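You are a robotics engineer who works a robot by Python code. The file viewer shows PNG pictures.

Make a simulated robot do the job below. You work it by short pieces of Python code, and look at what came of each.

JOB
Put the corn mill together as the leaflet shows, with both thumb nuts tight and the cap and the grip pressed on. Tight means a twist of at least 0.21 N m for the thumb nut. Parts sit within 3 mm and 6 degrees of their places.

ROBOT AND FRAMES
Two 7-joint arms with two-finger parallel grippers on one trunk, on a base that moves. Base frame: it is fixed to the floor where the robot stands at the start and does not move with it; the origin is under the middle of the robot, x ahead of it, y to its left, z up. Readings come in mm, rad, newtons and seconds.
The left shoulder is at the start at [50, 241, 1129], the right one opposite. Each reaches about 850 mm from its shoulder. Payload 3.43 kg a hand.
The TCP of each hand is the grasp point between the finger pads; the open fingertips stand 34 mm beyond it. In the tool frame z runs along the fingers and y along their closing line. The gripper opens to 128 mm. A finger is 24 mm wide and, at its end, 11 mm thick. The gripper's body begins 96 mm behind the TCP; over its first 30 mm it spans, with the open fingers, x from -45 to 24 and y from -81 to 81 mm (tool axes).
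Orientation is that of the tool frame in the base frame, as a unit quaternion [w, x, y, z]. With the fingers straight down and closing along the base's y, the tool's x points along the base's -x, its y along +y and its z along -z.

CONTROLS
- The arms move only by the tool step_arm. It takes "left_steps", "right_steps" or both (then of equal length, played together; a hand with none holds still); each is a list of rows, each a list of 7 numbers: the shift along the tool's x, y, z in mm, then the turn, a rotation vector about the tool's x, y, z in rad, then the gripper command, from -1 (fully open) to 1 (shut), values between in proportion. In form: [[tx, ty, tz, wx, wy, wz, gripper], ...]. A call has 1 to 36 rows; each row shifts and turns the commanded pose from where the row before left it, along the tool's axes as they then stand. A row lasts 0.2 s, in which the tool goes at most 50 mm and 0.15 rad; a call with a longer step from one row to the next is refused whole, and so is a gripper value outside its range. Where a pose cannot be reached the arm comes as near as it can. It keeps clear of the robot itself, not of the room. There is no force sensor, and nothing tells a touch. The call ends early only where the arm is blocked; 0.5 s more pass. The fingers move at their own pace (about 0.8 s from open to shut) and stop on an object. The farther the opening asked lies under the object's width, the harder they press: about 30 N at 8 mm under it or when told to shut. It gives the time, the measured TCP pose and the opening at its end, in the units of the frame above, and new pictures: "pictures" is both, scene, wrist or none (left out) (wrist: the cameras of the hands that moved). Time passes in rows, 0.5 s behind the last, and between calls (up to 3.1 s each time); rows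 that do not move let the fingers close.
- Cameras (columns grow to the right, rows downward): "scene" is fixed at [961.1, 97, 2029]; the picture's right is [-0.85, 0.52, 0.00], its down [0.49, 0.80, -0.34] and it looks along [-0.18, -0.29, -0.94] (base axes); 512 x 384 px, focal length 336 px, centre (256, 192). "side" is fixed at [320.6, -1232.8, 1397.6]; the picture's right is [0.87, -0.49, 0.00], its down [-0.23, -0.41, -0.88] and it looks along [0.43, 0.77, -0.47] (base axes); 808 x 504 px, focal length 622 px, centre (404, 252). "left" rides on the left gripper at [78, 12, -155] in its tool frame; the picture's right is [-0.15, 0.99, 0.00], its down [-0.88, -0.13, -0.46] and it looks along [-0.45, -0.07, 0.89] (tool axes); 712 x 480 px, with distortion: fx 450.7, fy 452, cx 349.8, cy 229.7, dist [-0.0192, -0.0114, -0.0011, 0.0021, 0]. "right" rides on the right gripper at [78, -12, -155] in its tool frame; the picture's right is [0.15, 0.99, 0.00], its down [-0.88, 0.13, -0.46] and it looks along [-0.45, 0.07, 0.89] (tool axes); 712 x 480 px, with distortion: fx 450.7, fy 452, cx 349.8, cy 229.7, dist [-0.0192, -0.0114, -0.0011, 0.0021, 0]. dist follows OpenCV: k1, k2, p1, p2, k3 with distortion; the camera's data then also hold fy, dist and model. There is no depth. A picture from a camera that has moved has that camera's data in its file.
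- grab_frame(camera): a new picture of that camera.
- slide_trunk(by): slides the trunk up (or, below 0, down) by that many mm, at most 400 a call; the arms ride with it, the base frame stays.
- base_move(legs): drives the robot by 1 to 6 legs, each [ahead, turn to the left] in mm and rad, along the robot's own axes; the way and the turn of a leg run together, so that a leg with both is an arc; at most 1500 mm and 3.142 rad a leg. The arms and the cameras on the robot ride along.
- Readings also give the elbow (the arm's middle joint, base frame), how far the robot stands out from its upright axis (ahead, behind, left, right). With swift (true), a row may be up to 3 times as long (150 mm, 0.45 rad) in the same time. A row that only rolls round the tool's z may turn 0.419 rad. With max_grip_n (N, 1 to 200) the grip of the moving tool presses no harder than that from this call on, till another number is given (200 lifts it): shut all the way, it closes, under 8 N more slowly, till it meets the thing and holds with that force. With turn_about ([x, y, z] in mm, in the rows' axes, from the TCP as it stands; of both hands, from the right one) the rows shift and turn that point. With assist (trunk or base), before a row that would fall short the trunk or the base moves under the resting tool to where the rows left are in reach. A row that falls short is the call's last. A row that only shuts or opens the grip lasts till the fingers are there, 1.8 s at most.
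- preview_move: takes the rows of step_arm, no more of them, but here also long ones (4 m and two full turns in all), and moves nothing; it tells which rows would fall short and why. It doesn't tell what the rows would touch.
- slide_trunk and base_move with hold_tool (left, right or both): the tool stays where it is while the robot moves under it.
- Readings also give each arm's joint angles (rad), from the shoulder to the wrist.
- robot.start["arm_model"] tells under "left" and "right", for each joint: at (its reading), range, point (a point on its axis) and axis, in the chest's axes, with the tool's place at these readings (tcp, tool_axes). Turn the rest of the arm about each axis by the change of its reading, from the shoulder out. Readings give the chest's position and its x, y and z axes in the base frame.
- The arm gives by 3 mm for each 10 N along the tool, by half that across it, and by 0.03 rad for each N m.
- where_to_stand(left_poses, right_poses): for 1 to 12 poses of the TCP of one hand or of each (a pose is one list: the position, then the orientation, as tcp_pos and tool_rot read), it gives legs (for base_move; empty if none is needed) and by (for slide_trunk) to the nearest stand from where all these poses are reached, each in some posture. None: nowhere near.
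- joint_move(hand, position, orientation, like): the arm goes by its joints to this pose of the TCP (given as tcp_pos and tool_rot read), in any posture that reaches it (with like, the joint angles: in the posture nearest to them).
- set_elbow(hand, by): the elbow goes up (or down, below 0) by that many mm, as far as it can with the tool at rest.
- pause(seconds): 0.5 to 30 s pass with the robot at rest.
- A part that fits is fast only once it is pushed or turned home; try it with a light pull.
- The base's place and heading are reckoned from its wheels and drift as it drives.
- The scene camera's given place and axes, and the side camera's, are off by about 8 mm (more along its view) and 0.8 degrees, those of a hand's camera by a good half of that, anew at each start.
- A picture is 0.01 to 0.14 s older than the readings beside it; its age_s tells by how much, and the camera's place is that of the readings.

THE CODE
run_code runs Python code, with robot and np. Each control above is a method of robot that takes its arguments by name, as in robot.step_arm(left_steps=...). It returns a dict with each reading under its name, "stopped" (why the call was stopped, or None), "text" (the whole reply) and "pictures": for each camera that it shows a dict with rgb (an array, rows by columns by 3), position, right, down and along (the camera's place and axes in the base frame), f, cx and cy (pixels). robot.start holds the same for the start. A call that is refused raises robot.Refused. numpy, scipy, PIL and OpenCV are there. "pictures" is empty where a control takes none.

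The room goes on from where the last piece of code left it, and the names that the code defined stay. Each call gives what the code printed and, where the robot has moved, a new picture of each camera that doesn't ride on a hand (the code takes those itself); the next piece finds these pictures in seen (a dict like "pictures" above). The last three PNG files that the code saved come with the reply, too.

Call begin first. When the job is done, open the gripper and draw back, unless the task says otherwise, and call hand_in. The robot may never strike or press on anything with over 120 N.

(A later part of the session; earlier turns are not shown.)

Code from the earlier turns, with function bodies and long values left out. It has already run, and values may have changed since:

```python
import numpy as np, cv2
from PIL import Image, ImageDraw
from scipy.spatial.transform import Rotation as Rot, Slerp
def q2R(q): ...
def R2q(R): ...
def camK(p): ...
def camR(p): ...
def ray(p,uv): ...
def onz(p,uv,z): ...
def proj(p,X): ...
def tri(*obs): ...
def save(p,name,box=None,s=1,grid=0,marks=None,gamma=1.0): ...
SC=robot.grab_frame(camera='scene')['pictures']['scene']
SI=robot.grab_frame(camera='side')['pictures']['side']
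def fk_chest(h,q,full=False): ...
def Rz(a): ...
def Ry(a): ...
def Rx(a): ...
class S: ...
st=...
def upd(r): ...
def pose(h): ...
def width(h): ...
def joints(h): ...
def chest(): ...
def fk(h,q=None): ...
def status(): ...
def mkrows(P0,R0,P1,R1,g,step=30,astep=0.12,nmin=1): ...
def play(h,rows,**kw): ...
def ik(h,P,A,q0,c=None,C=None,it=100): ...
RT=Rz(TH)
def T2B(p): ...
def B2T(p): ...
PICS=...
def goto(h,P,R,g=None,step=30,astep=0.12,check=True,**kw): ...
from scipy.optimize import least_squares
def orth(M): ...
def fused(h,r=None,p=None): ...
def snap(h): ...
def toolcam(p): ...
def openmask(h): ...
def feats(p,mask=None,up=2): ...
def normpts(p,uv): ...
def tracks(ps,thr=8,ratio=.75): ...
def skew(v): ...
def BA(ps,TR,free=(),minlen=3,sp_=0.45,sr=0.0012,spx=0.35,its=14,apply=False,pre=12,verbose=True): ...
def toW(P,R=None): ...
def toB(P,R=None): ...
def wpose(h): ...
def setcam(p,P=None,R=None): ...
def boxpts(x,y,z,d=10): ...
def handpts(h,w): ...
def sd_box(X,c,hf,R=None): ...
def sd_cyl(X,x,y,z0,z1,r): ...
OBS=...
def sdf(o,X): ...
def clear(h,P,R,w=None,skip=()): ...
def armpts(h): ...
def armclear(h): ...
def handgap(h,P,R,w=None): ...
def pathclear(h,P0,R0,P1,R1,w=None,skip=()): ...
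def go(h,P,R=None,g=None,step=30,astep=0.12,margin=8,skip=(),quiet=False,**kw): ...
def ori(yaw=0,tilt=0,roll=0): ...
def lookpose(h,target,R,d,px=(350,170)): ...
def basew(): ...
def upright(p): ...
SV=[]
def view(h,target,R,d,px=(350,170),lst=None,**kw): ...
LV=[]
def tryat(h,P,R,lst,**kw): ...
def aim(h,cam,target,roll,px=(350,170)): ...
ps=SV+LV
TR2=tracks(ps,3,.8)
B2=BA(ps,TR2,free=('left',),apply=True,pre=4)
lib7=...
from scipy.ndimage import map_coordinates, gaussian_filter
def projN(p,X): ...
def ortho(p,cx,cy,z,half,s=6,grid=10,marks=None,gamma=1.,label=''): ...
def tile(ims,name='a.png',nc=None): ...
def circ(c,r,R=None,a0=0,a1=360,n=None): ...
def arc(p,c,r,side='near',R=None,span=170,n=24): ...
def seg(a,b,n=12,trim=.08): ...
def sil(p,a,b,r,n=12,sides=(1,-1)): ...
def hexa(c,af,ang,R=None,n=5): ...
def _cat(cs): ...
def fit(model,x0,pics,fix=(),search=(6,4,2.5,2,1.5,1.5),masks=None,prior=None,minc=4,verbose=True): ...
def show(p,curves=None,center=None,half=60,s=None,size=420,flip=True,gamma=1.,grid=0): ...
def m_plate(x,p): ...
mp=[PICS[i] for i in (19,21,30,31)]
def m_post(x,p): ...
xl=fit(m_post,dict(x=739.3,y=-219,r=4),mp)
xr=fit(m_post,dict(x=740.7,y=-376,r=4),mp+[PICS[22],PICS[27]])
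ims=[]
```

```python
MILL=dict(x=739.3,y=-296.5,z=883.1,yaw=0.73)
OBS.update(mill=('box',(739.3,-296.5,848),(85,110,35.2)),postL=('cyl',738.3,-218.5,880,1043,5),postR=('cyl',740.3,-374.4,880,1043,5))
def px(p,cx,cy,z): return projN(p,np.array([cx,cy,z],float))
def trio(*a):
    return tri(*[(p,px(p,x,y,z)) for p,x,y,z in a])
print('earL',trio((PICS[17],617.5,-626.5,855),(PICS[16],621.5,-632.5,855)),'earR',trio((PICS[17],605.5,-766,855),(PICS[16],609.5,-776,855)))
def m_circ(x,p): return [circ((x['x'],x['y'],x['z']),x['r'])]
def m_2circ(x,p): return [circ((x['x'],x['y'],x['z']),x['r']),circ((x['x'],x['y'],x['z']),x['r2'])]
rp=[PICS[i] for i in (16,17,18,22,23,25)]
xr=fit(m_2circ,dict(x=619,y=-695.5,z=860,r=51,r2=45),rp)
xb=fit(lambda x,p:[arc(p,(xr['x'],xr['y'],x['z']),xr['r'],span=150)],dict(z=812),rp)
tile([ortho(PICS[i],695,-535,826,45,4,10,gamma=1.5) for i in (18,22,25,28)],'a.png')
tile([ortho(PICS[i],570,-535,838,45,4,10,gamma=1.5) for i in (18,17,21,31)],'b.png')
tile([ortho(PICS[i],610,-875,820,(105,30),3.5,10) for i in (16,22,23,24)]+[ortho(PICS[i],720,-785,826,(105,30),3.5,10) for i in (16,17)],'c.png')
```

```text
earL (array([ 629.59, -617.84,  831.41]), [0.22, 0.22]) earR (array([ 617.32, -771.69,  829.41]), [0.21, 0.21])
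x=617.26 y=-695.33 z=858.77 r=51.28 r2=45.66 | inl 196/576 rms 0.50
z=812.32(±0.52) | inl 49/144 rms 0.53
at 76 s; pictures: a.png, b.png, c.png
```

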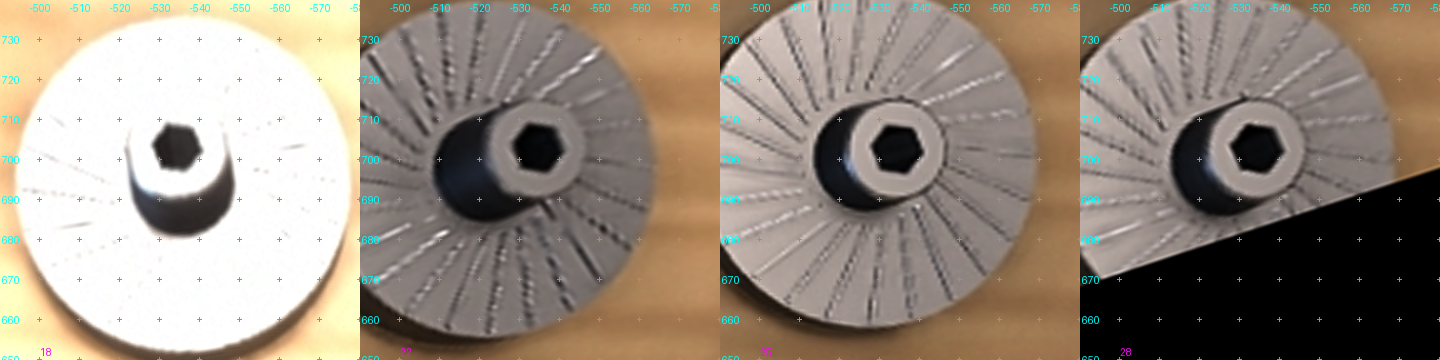

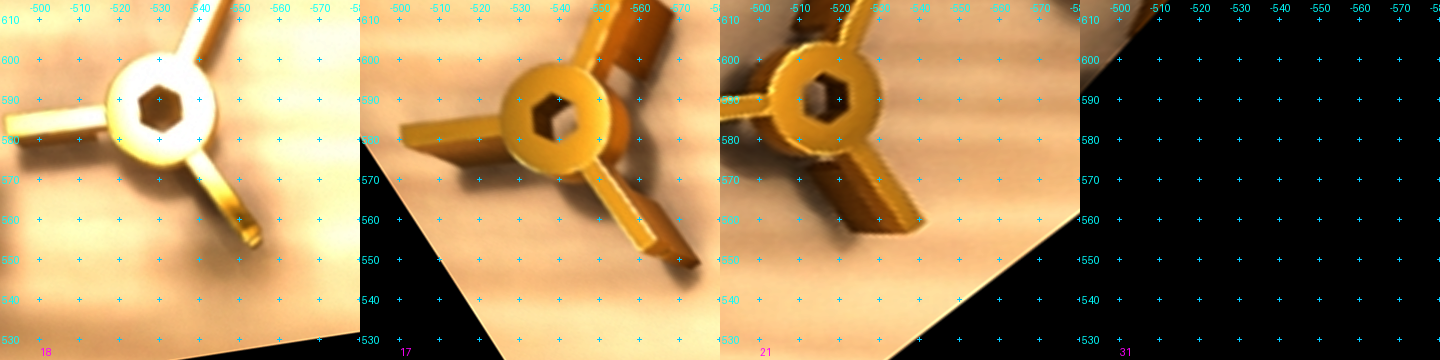

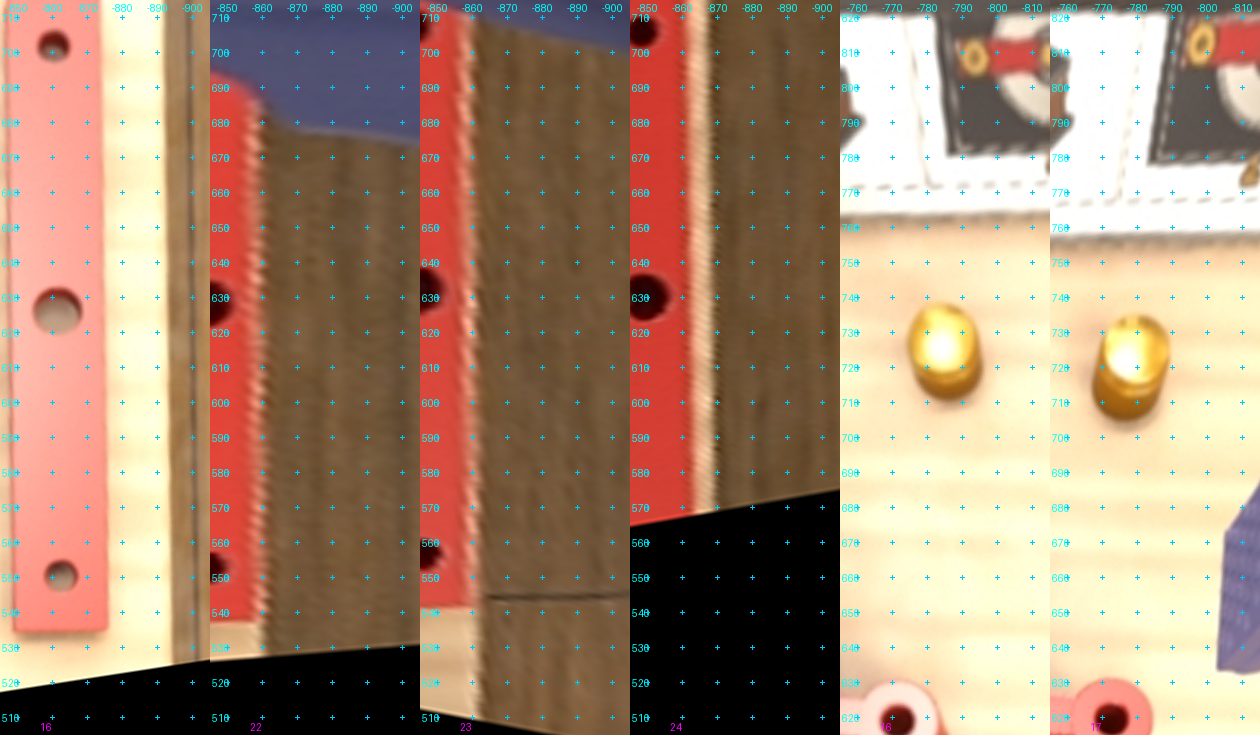

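```python
P_=PICS
print('bar c',trio((P_[16],626,-861.5,820),(P_[24],630,-849.5,820)))
print('sweeper',trio((P_[18],588,-530,838),(P_[17],585.5,-539,838),(P_[21],590,-516.5,838)))
print('burr',trio((P_[18],703,-534.5,826),(P_[22],703,-534.5,826),(P_[25],703,-534,826)))
def m_hexhub(x,p):
    c=(x['x'],x['y'],x['z']); return hexa(c,x['af'],x['a'])+[circ(c,x['r'])]
xs=fit(m_hexhub,dict(x=592,y=-529,z=820,af=11,a=-5,r=15),[P_[i] for i in (17,18,21,22,30)])
xbu=fit(m_hexhub,dict(x=703,y=-534.5,z=826,af=11,a=25,r=12),[P_[i] for i in (18,22,25,28)])
xd=fit(m_circ,dict(x=703,y=-534.5,z=808,r=44),[P_[i] for i in (18,22,25,28,16)])
xd2=fit(lambda x,p:[arc(p,(xd['x'],xd['y'],x['z']),xd['r'],span=120)],dict(z=799),[P_[i] for i in (18,22,25,28,16)])
xr=fit(m_2circ,dict(x=623.5,y=-694.7,z=843,r=55,r2=49),rp)
xb=fit(lambda x,p:[arc(p,(xr['x'],xr['y'],x['z']),xr['r'],span=150)],dict(z=800),rp)
tile([show(P_[17],m_hexhub(xs,0),size=360),show(P_[22],m_hexhub(xbu,0)+m_circ(xd,0)+[arc(P_[22],(xd['x'],xd['y'],xd2['z']),xd['r'])],size=360),show(P_[17],m_2circ(xr,0)+[arc(P_[17],(xr['x'],xr['y'],xb['z']),xr['r'])],size=360),show(P_[22],m_2circ(xr,0)+[arc(P_[22],(xr['x'],xr['y'],xb['z']),xr['r'])],size=360)])
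tile([show(P_[i],None,(592,-529,812),45,size=360) for i in (17,21,22,30)],'b.png')
```

```text
bar c (array([ 629.51, -862.54,  809.5 ]), [0.21, 0.21])
sweeper (array([ 591.04, -528.07,  822.36]), [0.31, 0.09, 0.39])
burr (array([ 703.04, -534.38,  825.86]), [0.11, 0.19, 0.28])
x=591.03 y=-527.95 z=822.15 af=11.53 a=5.70(±2.94) r=14.88 | inl 373/390 rms 0.34
x=702.77 y=-534.22 z=825.86 af=11.37 a=22.16(±3.84) r=11.99 | inl 285/312 rms 0.33
x=702.71 y=-534.17 z=810.78 r=44.06 | inl 193/240 rms 0.28
z=810.71 | inl 97/120 rms 0.24
x=624.62 y=-694.30 z=845.08 r=54.68 r2=48.01 | inl 422/576 rms 0.39
z=800.28 | inl 127/144 rms 0.38
at 76 s; pictures: a.png, b.png
```

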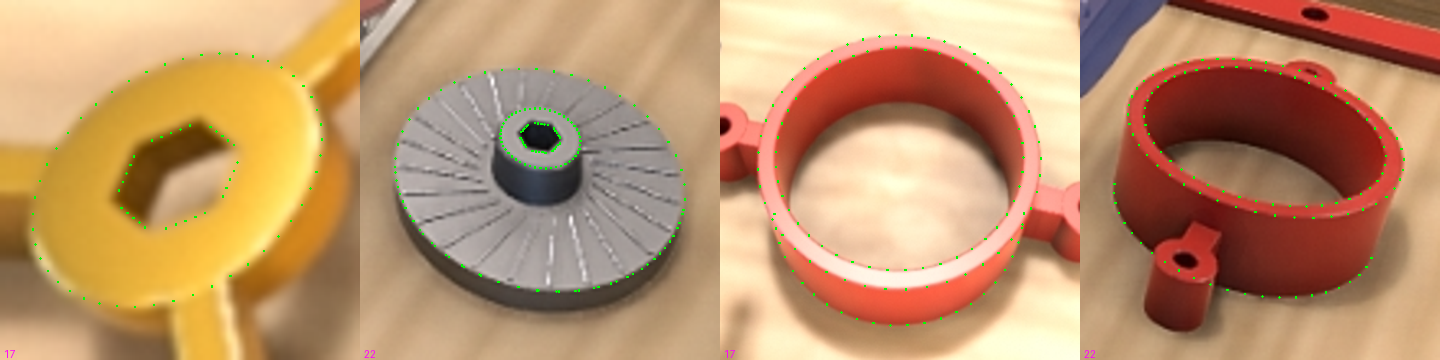

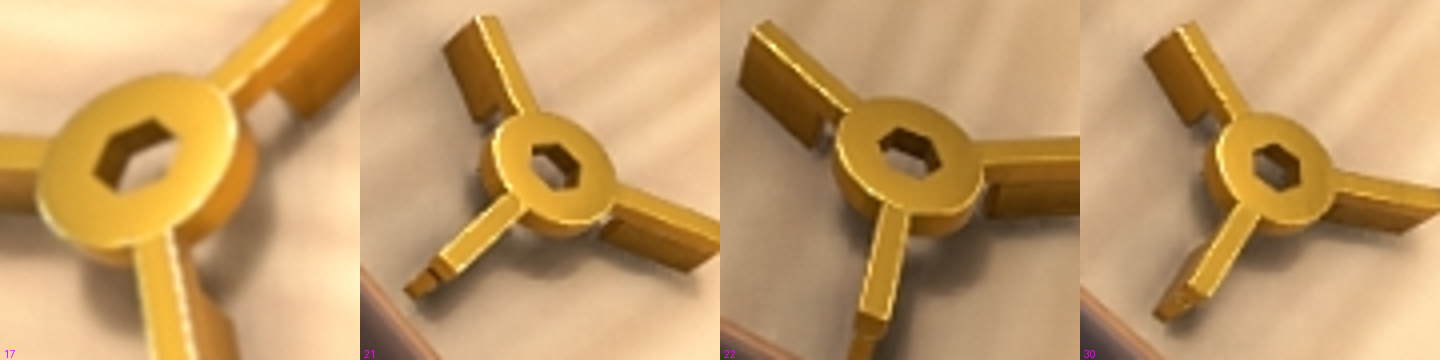

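```python
ZT=801.
OBS.update(table=('box',(778,-300,781),(312,602,20)),ring=('cyl',624.6,-694.3,800,846,55),drawer=('box',(560,-380,822),(55,65,25)))
# calibrate the fixed cameras to the W frame
K3=np.array([(624.6,-694.3,845),(629.6,-617.8,830.5),(617.3,-771.7,830.5),(591,-528,822),(702.8,-534.2,826),(739.3,-296.5,883),(704.4,-297,883),(629.5,-862.5,809.5),(738.3,-218.5,1042),(740.3,-374.4,1042)])
def fixedW(p):
    q=dict(p); q['position']=RT.T@p['position']; 
    for k in('right','down','along'): q[k]=RT.T@p[k]
    return q
SCW=fixedW(SC); SIW=fixedW(SI)
save(SCW,'a.png',(170,80,310,230),7,10,marks=[m for m in projN(SCW,K3)])
tile([ortho(PICS[i],1500,-1100,0,(1300,1300),.27,200) for i in (23,29)],'b.png')
for n,uv in [('leg other table',(28,178)),('wall',(0,335)),('wall',(38,384)),('door',(0,42)),('door',(55,2)),('bin',(366,103)),('cupboard',(358,58))]: print(n,onz(SCW,uv,0))
for n,uv in [('dresser foot',(118,308)),('dresser foot2',(250,262)),('wall',(750,366))]: print(n,onz(SIW,uv,0))
```

```text
leg other table [ 1544.11 -1670.48    -0.  ]
wall [2112.5  -911.44   -0.  ]
wall [2068.44 -556.1     0.  ]
door [ 1168.05 -2842.68    -0.  ]
door [  641.34 -2935.4      0.  ]
bin [-557.7  -622.17   -0.  ]
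cupboard [-807.89 -935.47    0.  ]
dresser foot [ 524.77 1129.8     0.  ]
dresser foot2 [1121.53 1151.89   -0.  ]
wall [2172.92 -650.6     0.  ]
at 76 s; pictures: a.png, b.png
```

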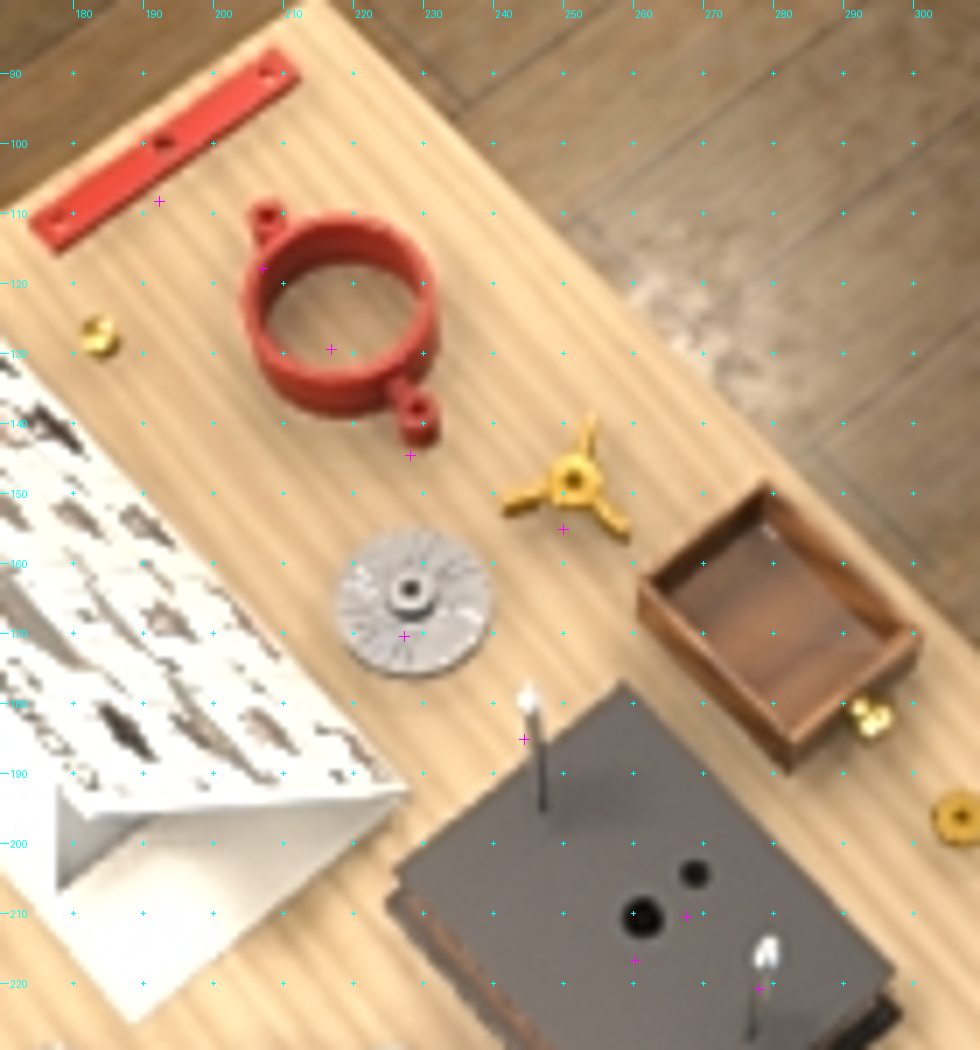

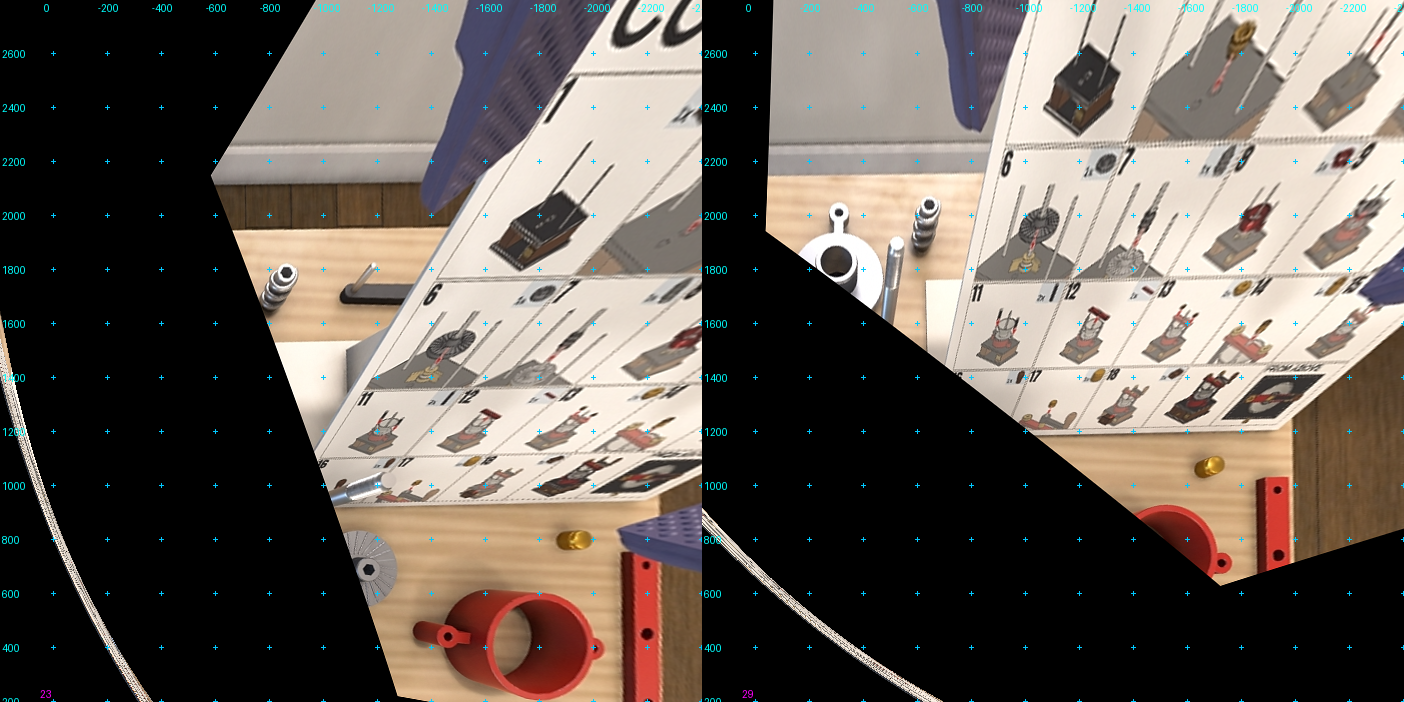

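```python
def calib_fixed(p,X,uv):
    X=np.array(X,float);uv=np.array(uv,float);R0=orth(camR(p))
    def mk(v):
        q=dict(p);q['position']=p['position']+v[:3]; q['right'],q['down'],q['along']=(Rot.from_rotvec(v[3:]).as_matrix()@R0).T; return q
    s=least_squares(lambda v:np.r_[(projN(mk(v),X)-uv).ravel()/.4,v[:3]/12,v[3:]/.02],np.zeros(6)); print(s.x[:3],s.x[3:]*1000,np.abs(s.fun[:-6]*.4).max()); return mk(s.x)
SCW=calib_fixed(fixedW(SC),[(629.6,-617.8,830.5),(617.3,-771.7,830.5),(591,-528,822),(702.8,-534.2,826),(739.3,-296.5,883),(704.4,-297,883),(629.5,-862.5,809.5),(738.3,-218.5,1042),(740.3,-374.4,1042)],[(229.1,137.8),(207.8,110.3),(251.4,148.1),(228.1,163.6),(261.3,210.6),(268.7,204.4),(192.8,99.8),(279.2,214.7),(244.9,178.7)])
SIW=calib_fixed(fixedW(SI),[(617.3,-771.7,830.5),(629.6,-617.8,830.5),(702.8,-534.2,826),(739.3,-296.5,883),(704.4,-297,883),(629.5,-862.5,809.5),(738.3,-218.5,1042),(740.3,-374.4,1042)],[(472.8,371.5),(412,320.8),(415,287),(356.3,210),(341,214),(524,413.5),(330.5,124),(377.5,142.5)])
print('wheel R',tri((SCW,(372,182)),(SIW,(62,482))),'wheel L',tri((SCW,(410,225)),(SIW,(52,410))))
a=view('left',(570,-290,810),ori(-20,0),380,lst=LV); b=view('left',(720,0,810),ori(0,0),480,lst=LV); c=view('left',(600,130,830),ori(20,0),380,lst=LV)
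ortho(SCW,780,-300,801,(340,640),1.15,50).save('a.png')
tile([ortho(b,740,0,801,(260,260),1.3,50),ortho(a,560,-300,815,(120,150),2.5,20)] if a and b else [ortho(SCW,0,0,0,10)],'b.png')
```

```text
[ -5.58  -2.71 -12.06] [ 13.39 -15.83   5.41] 0.5089905103378527
[-9.54 -1.22 -3.33] [ 4.51 -3.01  9.17] 0.5535277566905847
wheel R (array([ 111.83, -141.33,  399.56]), [1.33, 1.33]) wheel L (array([135.48, 134.56, 381.56]), [6.99, 6.99])
pic 32 [ 526.84 -266.51 1021.6 ]
pic 33 [ 638.46   12.2  1115.89]
pic 34 [ 551.83  120.25 1041.6 ]
at 83 s; pictures: scene, side, a.png, b.png
```

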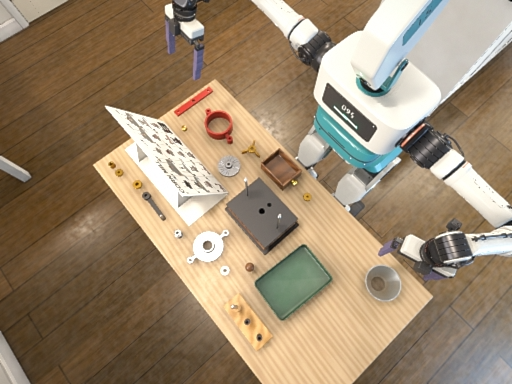

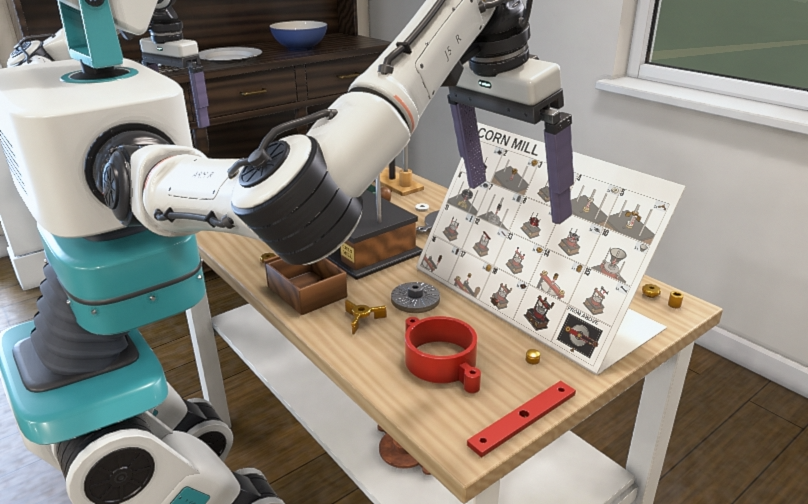

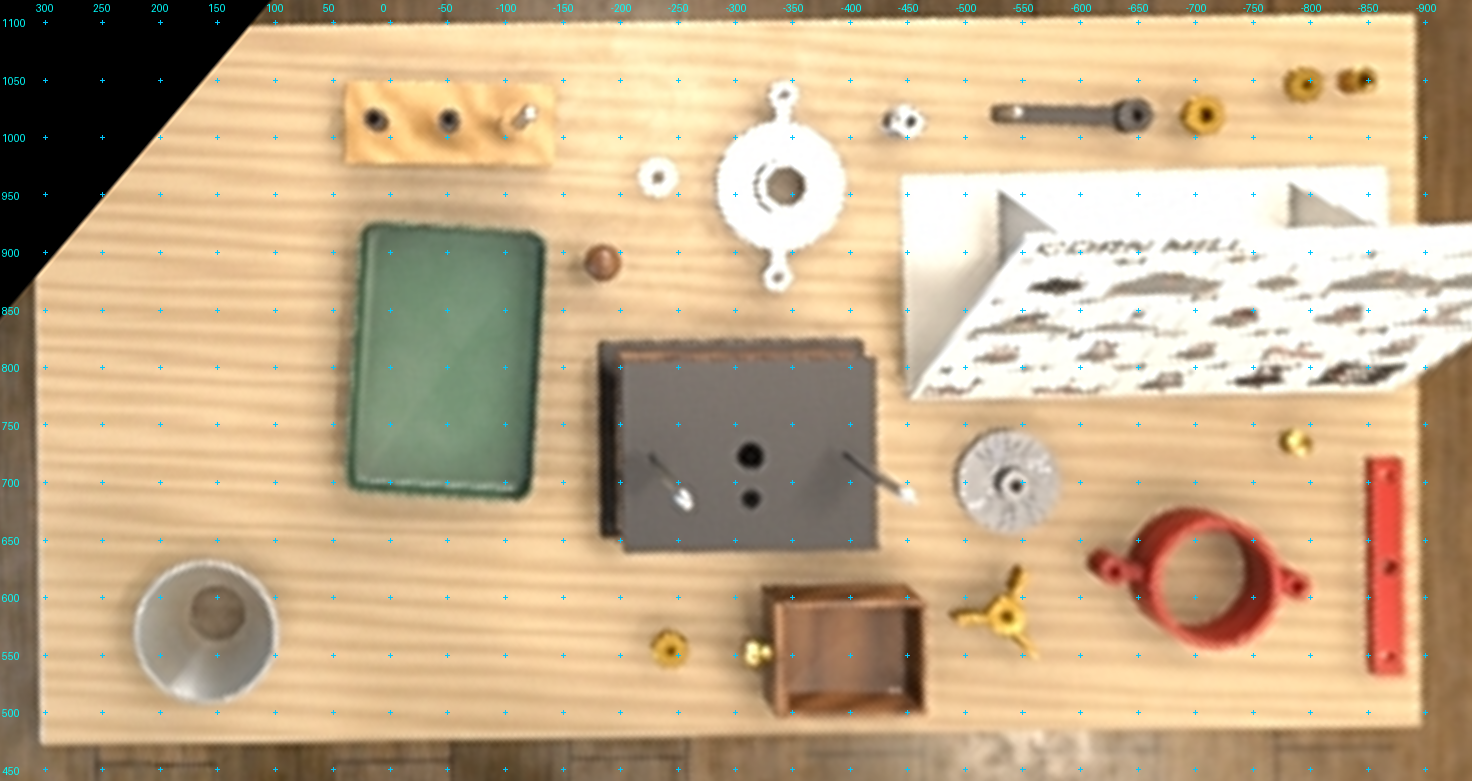

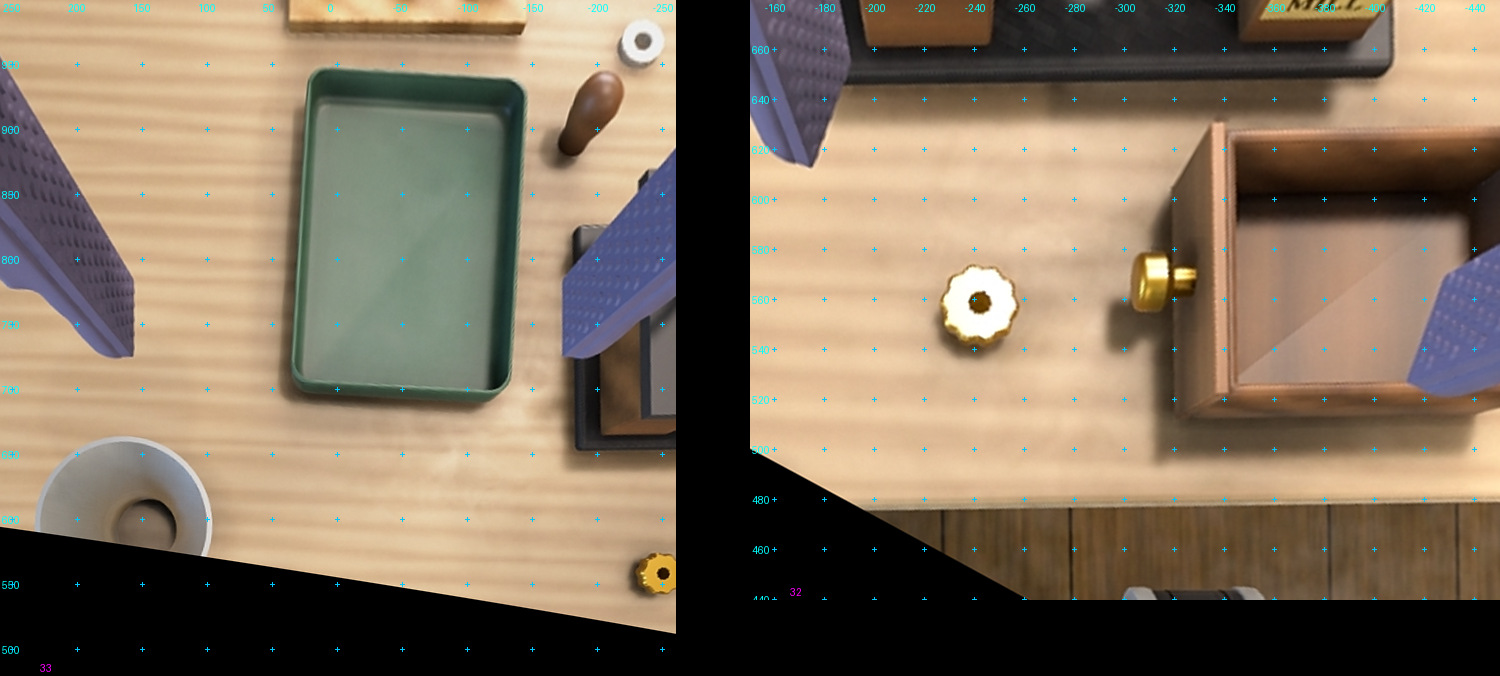

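```python
OBS.update(table=('box',(789,-294,781),(314,603,20)),rack=('box',(1013,-52,806),(36,92,6)),shaft=('cyl',1013,-112,800,1040,16),sp1=('cyl',1015,-50,800,905,10),sp2=('cyl',1015,14,800,905,10),
  hopper=('cyl',586,148,800,868,56),drawer=('box',(560,-378,826),(53,62,27)),tray=('box',(807,-47,814),(120,82,14)),grip=('cyl',892,-180,800,856,15),
  leaf=('box',(855,-660,938),(3,212,160),Ry(np.radians(30))),leafback=('box',(875,-660,801),(100,212,2)),
  leafrib1=('box',(890,-530,850),(65,3,50)),leafrib2=('box',(890,-785,850),(65,3,50)))
def park(h,z=1200,ahead=380,side=250):
    bx,by,bh=basew(); s=1 if h=='left' else -1
    go(h,np.array([bx,by,0])+Rz(bh)@np.array([ahead,s*side,z]),ori(np.degrees(bh),10))
park('left');park('right')
NEARW=(st.WR.copy(),st.Wt.copy())
r=upd(robot.base_move(legs=[[-200,0],[0,-np.pi/2],[980,0],[0,np.pi/2]])); print(basew()); status()
```

```text
(np.float64(-0.35531890097133095), np.float64(-1281.2180976510122), np.float64(-0.02588682512174652))
left [548.4, -966.0, 1199.9] [0.086, -0.069, 0.994, 0.004] w 127.7 q [2.601, 0.86, -1.862, 1.758, 2.182, -1.836, 0.901] el [309.4, -785.3, 1312.6]
right [618.4, -1459.8, 1198.9] [0.086, -0.069, 0.994, 0.007] w 128.1 q [-0.335, 2.347, 0.991, 1.758, 2.286, -1.705, 0.796] el [406.7, -1692.2, 1342.5]
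base [206.7, -1266.5, 0.138] chest [206.3, -1264.5, 1128.7] trunk [-300.0, 101.0] out [408.0, 280.0, 533.0, 524.0] t 101.7
at 102 s; pictures: scene, side
```

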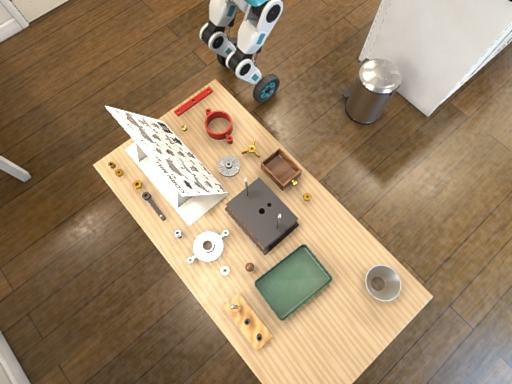

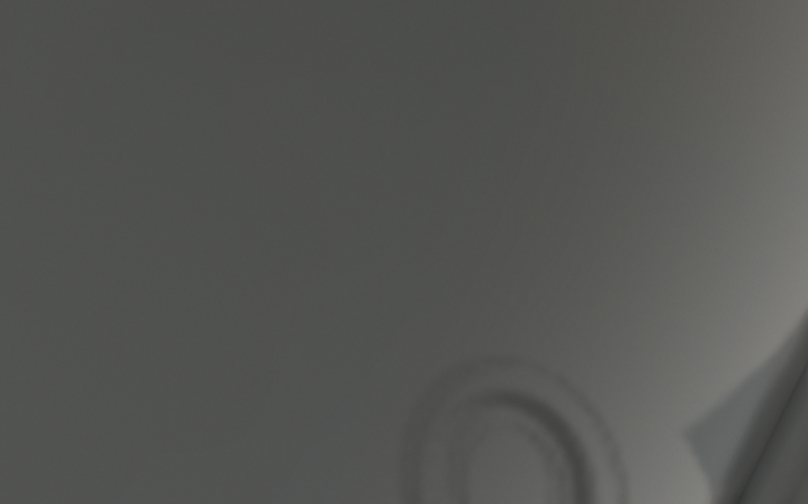

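```python
print('left wheel',onz(SCW,(266,88),95))
r=upd(robot.base_move(legs=[[-450,0]])); print(basew())
bx,by,bh=basew()
go('left',np.array([bx,by,0])+Rz(bh)@np.array([430,260,1250]),ori(np.degrees(bh)-15,62))
p=snap('left'); save(upright(p),'a.png',s=1.5,marks=[np.array([711,479])-projN(p,SIW['position'])])
print(p['position'],projN(p,SIW['position']))
```

```text
left wheel [   -0.42 -1091.47    95.  ]
(np.float64(-447.5589305975664), np.float64(-1269.7372577200224), np.float64(-0.031021271455324875))
[-164.74 -963.58 1251.69] [141.45 446.96]
at 107 s; pictures: scene, side, a.png
```

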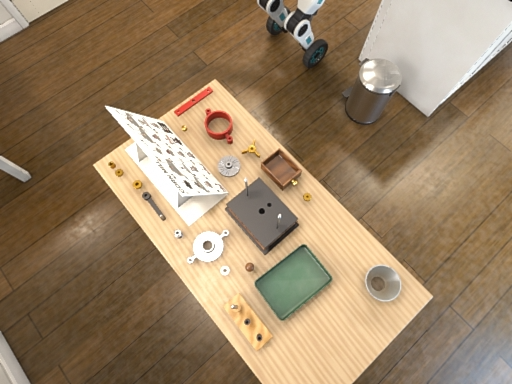

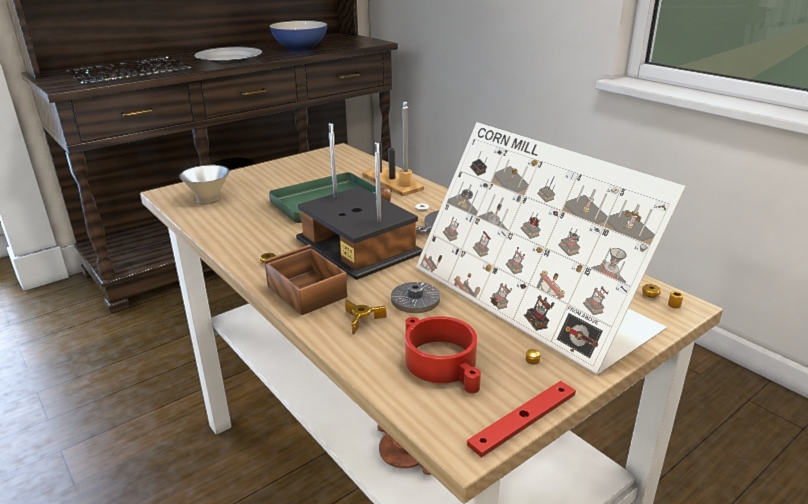

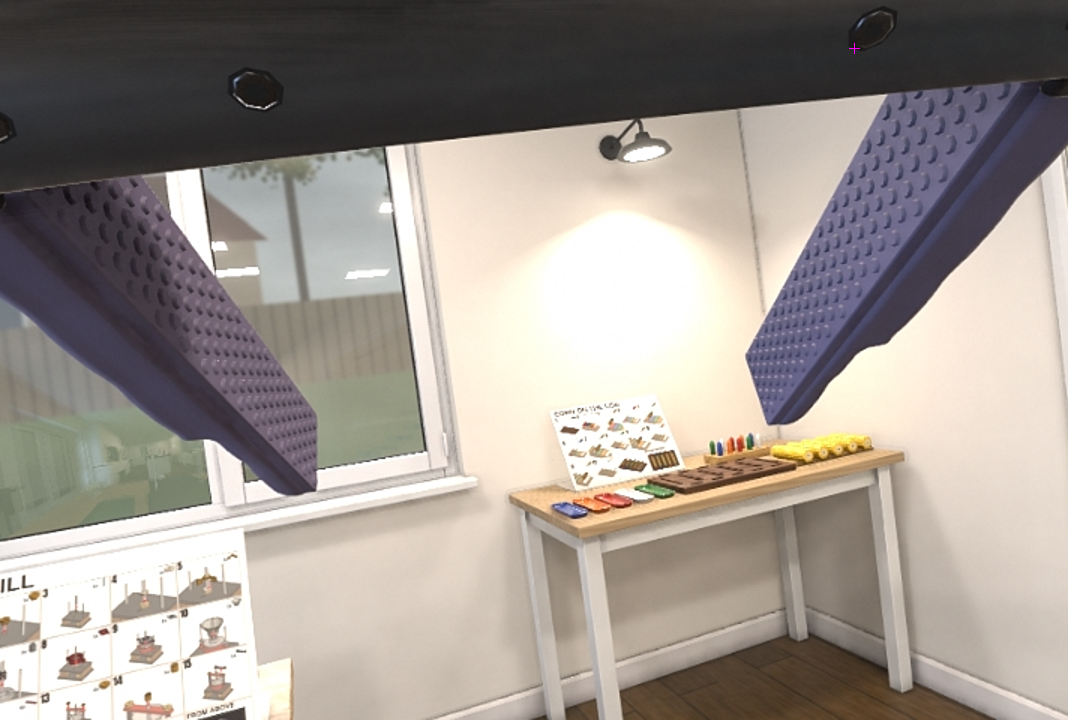

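```python
P,R=aim('left',np.array([bx,by,0])+Rz(bh)@np.array([270,330,1290]),SIW['position'],0,px=(350,260))
print(P)
go('left',P,R); p=snap('left'); save(upright(p),'a.png',s=1,marks=[np.array([711,479])-projN(p,SIW['position'])])
```

```text
[  -61.28 -1071.85  1321.22]
at 108 s; pictures: scene, side, a.png
```

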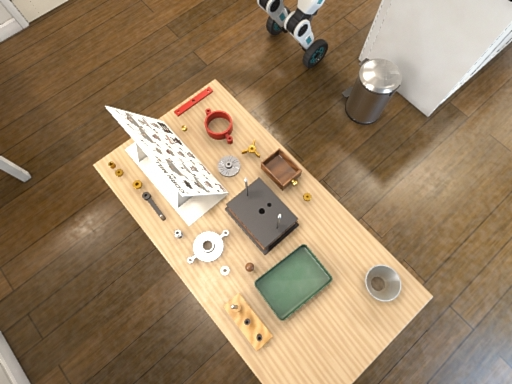

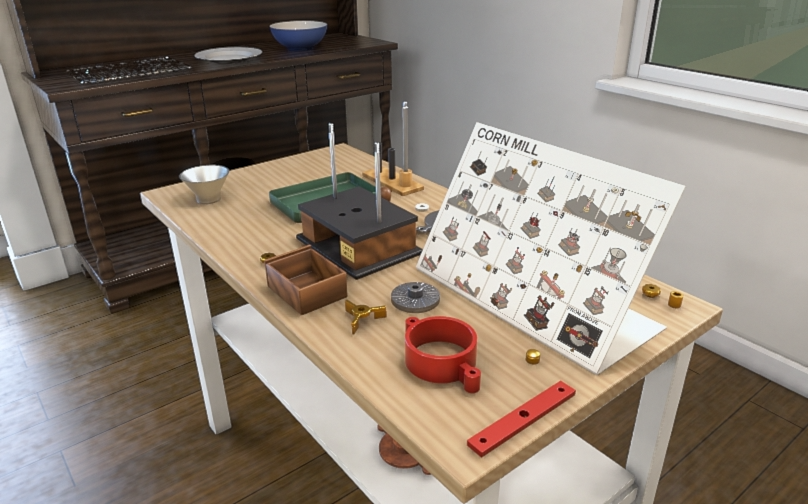

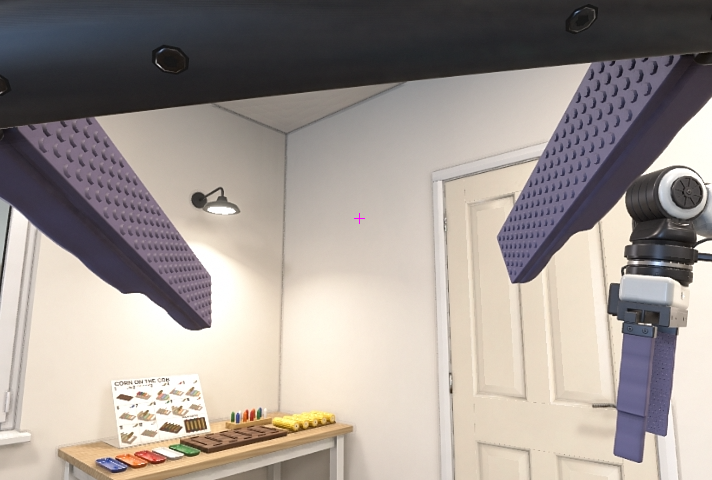

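```python
def wrap(a): return (a+np.pi)%(2*np.pi)-np.pi
def bmove(legs):
    r=upd(robot.base_move(legs=[[float(a),float(b)] for a,b in legs])); st.cmd={}
    if r['stopped']: raise RuntimeError('base stopped')
    return r
def turnto(hd,tol=.008):
    for i in range(3):
        e=wrap(hd-basew()[2])
        if abs(e)<tol: break
        bmove([[0,e]])
def driveto(u,v,back=False):
    for i in range(2):
        bx,by,bh=basew(); turnto(np.arctan2(v-by,u-bx)+(np.pi if back else 0),.015)
    bx,by,bh=basew(); d=(u-bx)*np.cos(bh)+(v-by)*np.sin(bh); n=int(np.ceil(abs(d)/1400)); bmove([[d/n,0]]*n); print('at',np.round(basew(),3))
park('left')
driveto(1150,-1310)
driveto(1410,-1090); turnto(np.pi/2); print(basew())
```

```text
at [ 1134.55 -1339.23    -0.06]
at [ 1403.02 -1092.1      0.74]
(np.float64(1402.9409447936814), np.float64(-1091.9812981097305), np.float64(1.5713145517552454))
at 128 s; pictures: scene, side
```

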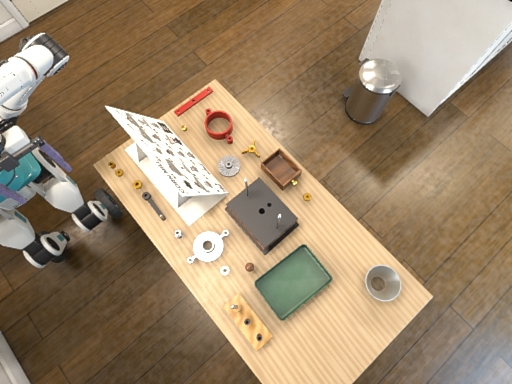

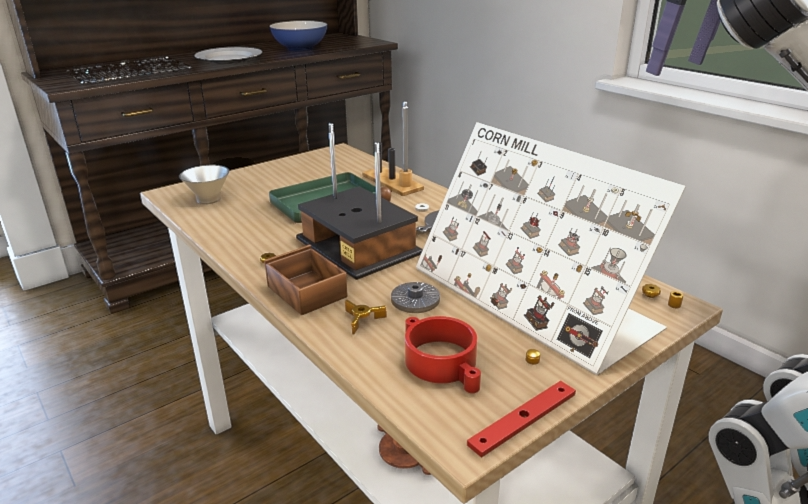

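```python
FV=[]
a=tryat('left',[1130,-720,1180],ori(100,10),FV)
ortho(a,1000,-560,801,(160,380),1.9,50).save('a.png'); status()
```

```text
pic 37
left [1231.7, -527.1, 1181.2] [-0.053, 0.813, -0.575, -0.07] w 127.7 q [2.599, 0.948, -1.871, 1.845, 2.135, -1.852, 1.072] el [1060.4, -773.6, 1292.4]
right [1745.1, -434.4, 1200.0] [-0.055, 0.76, -0.644, -0.065] w 128.1 q [-0.335, 2.351, 0.99, 1.756, 2.29, -1.707, 0.796] el [1982.8, -645.9, 1340.5]
base [1561.6, -849.1, 1.733] chest [1560.7, -851.5, 1127.3] trunk [-299.0, 102.0] out [408.0, 280.0, 550.0, 523.0] t 128.7
at 129 s; pictures: scene, side, a.png
```

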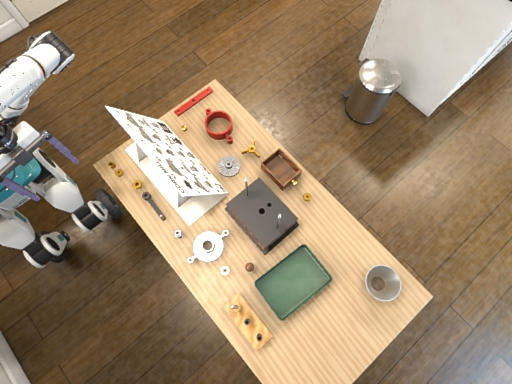

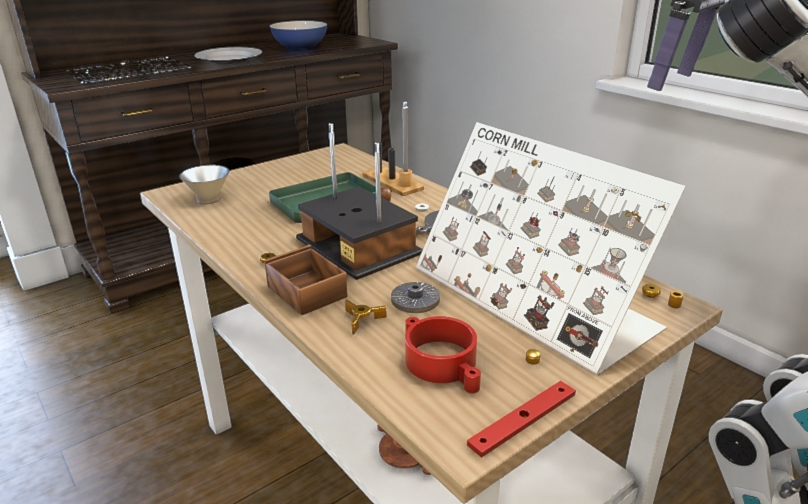

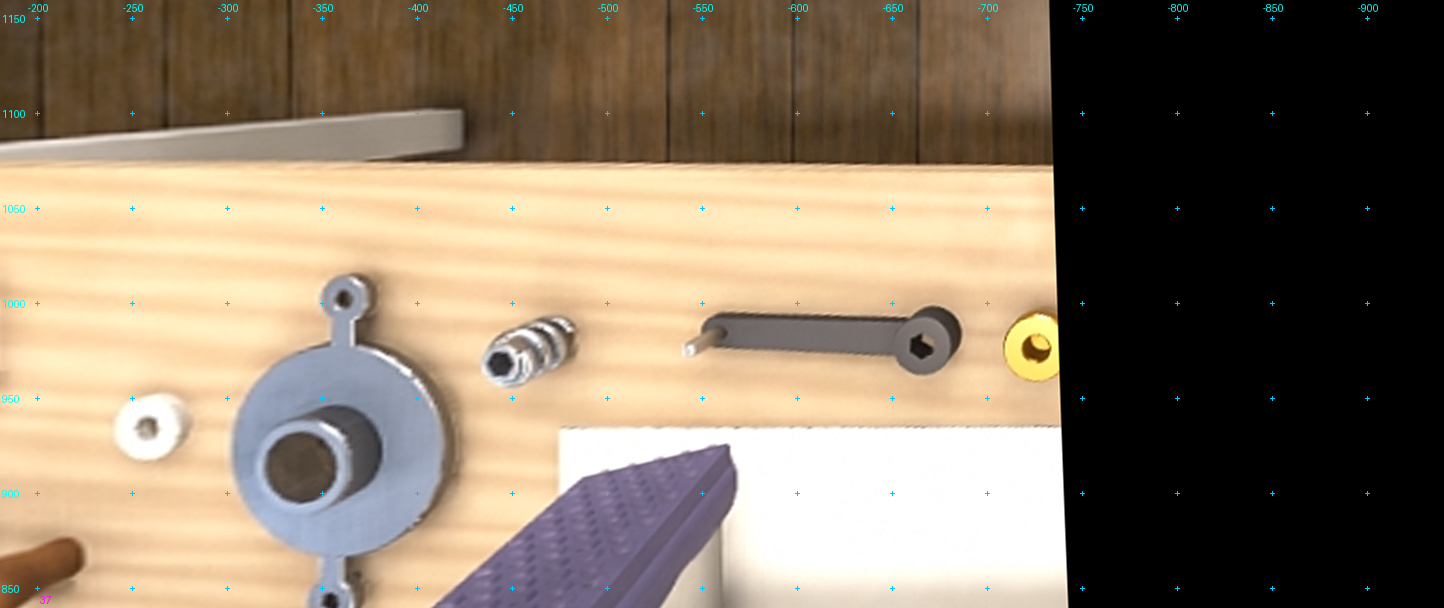

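```python
lib8=r'''
def reframe_rt(Rr,t,pics=()):
    "X_true = Rr X_seen + t"
    st.WR=st.WR@Rr.T; st.Wt=st.Wt-st.WR@t; st.cmd={}
    for p in pics: p['W']=(st.WR.copy(),st.Wt.copy()); setcam(p,Rr@p['P']+t,Rr@p['R'])
    print('reframe yaw deg',round(np.degrees(np.arctan2(Rr[1,0],Rr[0,0])),2),'base',np.round(basew(),3))
def reframe(seen,true,pics=()):
    a=np.array(seen,float);b=np.array(true,float);ca,cb=a.mean(0),b.mean(0);A=a-ca;B=b-cb
    th=np.arctan2((A[:,0]*B[:,1]-A[:,1]*B[:,0]).sum(),(A*B).sum()); Rr=Rz(th); t=np.r_[cb,0]-Rr@np.r_[ca,0]
    print('resid',(a@Rr[:2,:2].T+t[:2]-b).round(1).tolist()); reframe_rt(Rr,t,pics)
def gval(w): return float(np.clip(1-2*w/128.,-1,1))
def grip(h,w=None,n=None,rows=1):
    g=1. if w is None else gval(w); st.g[h]=g
    kw={} if n is None else dict(max_grip_n=n)
    r=upd(robot.step_arm(**{h+'_steps':[[0,0,0,0,0,0,g]]*rows},**kw)); return width(h)
'''
open('lib8.py','w').write(lib8); exec(lib8)
reframe([(936,-260),(934,-475),(983,-666),(1074,-400),(1072,-730)],[(965,-233),(967,-445),(1019,-640),(1102,-372),(1105,-702)],FV)
turnto(np.pi/2+.012); bmove([[-170,0]]); print(basew())
FV=[]
a=view('left',(1040,-790,810),ori(120,0),400,lst=FV)
b=view('left',(1040,-790,810),ori(150,5),270,lst=FV)
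c=view('left',(1030,-730,810),ori(110,25),290,lst=FV)
for i,p in enumerate((b,c)):
    if p: save(upright(p),f'a{i}.png',(100,130,612,480),s=2)
```

```text
resid [[-0.1, 0.0], [-1.6, -3.0], [-2.3, 1.6], [2.6, 0.7], [1.4, 0.7]]
reframe yaw deg 0.67 base [ 1441.54 -1059.53     1.58]
(np.float64(1445.4421552734075), np.float64(-1226.093266219681), np.float64(1.5817798626424195))
pic 38 [1060.41 -841.94 1040.45]
pic 39 [1057.83 -802.54  916.39]
pic 40 [1051.45 -797.46  916.86]
at 135 s; pictures: scene, side, a0.png, a1.png
```

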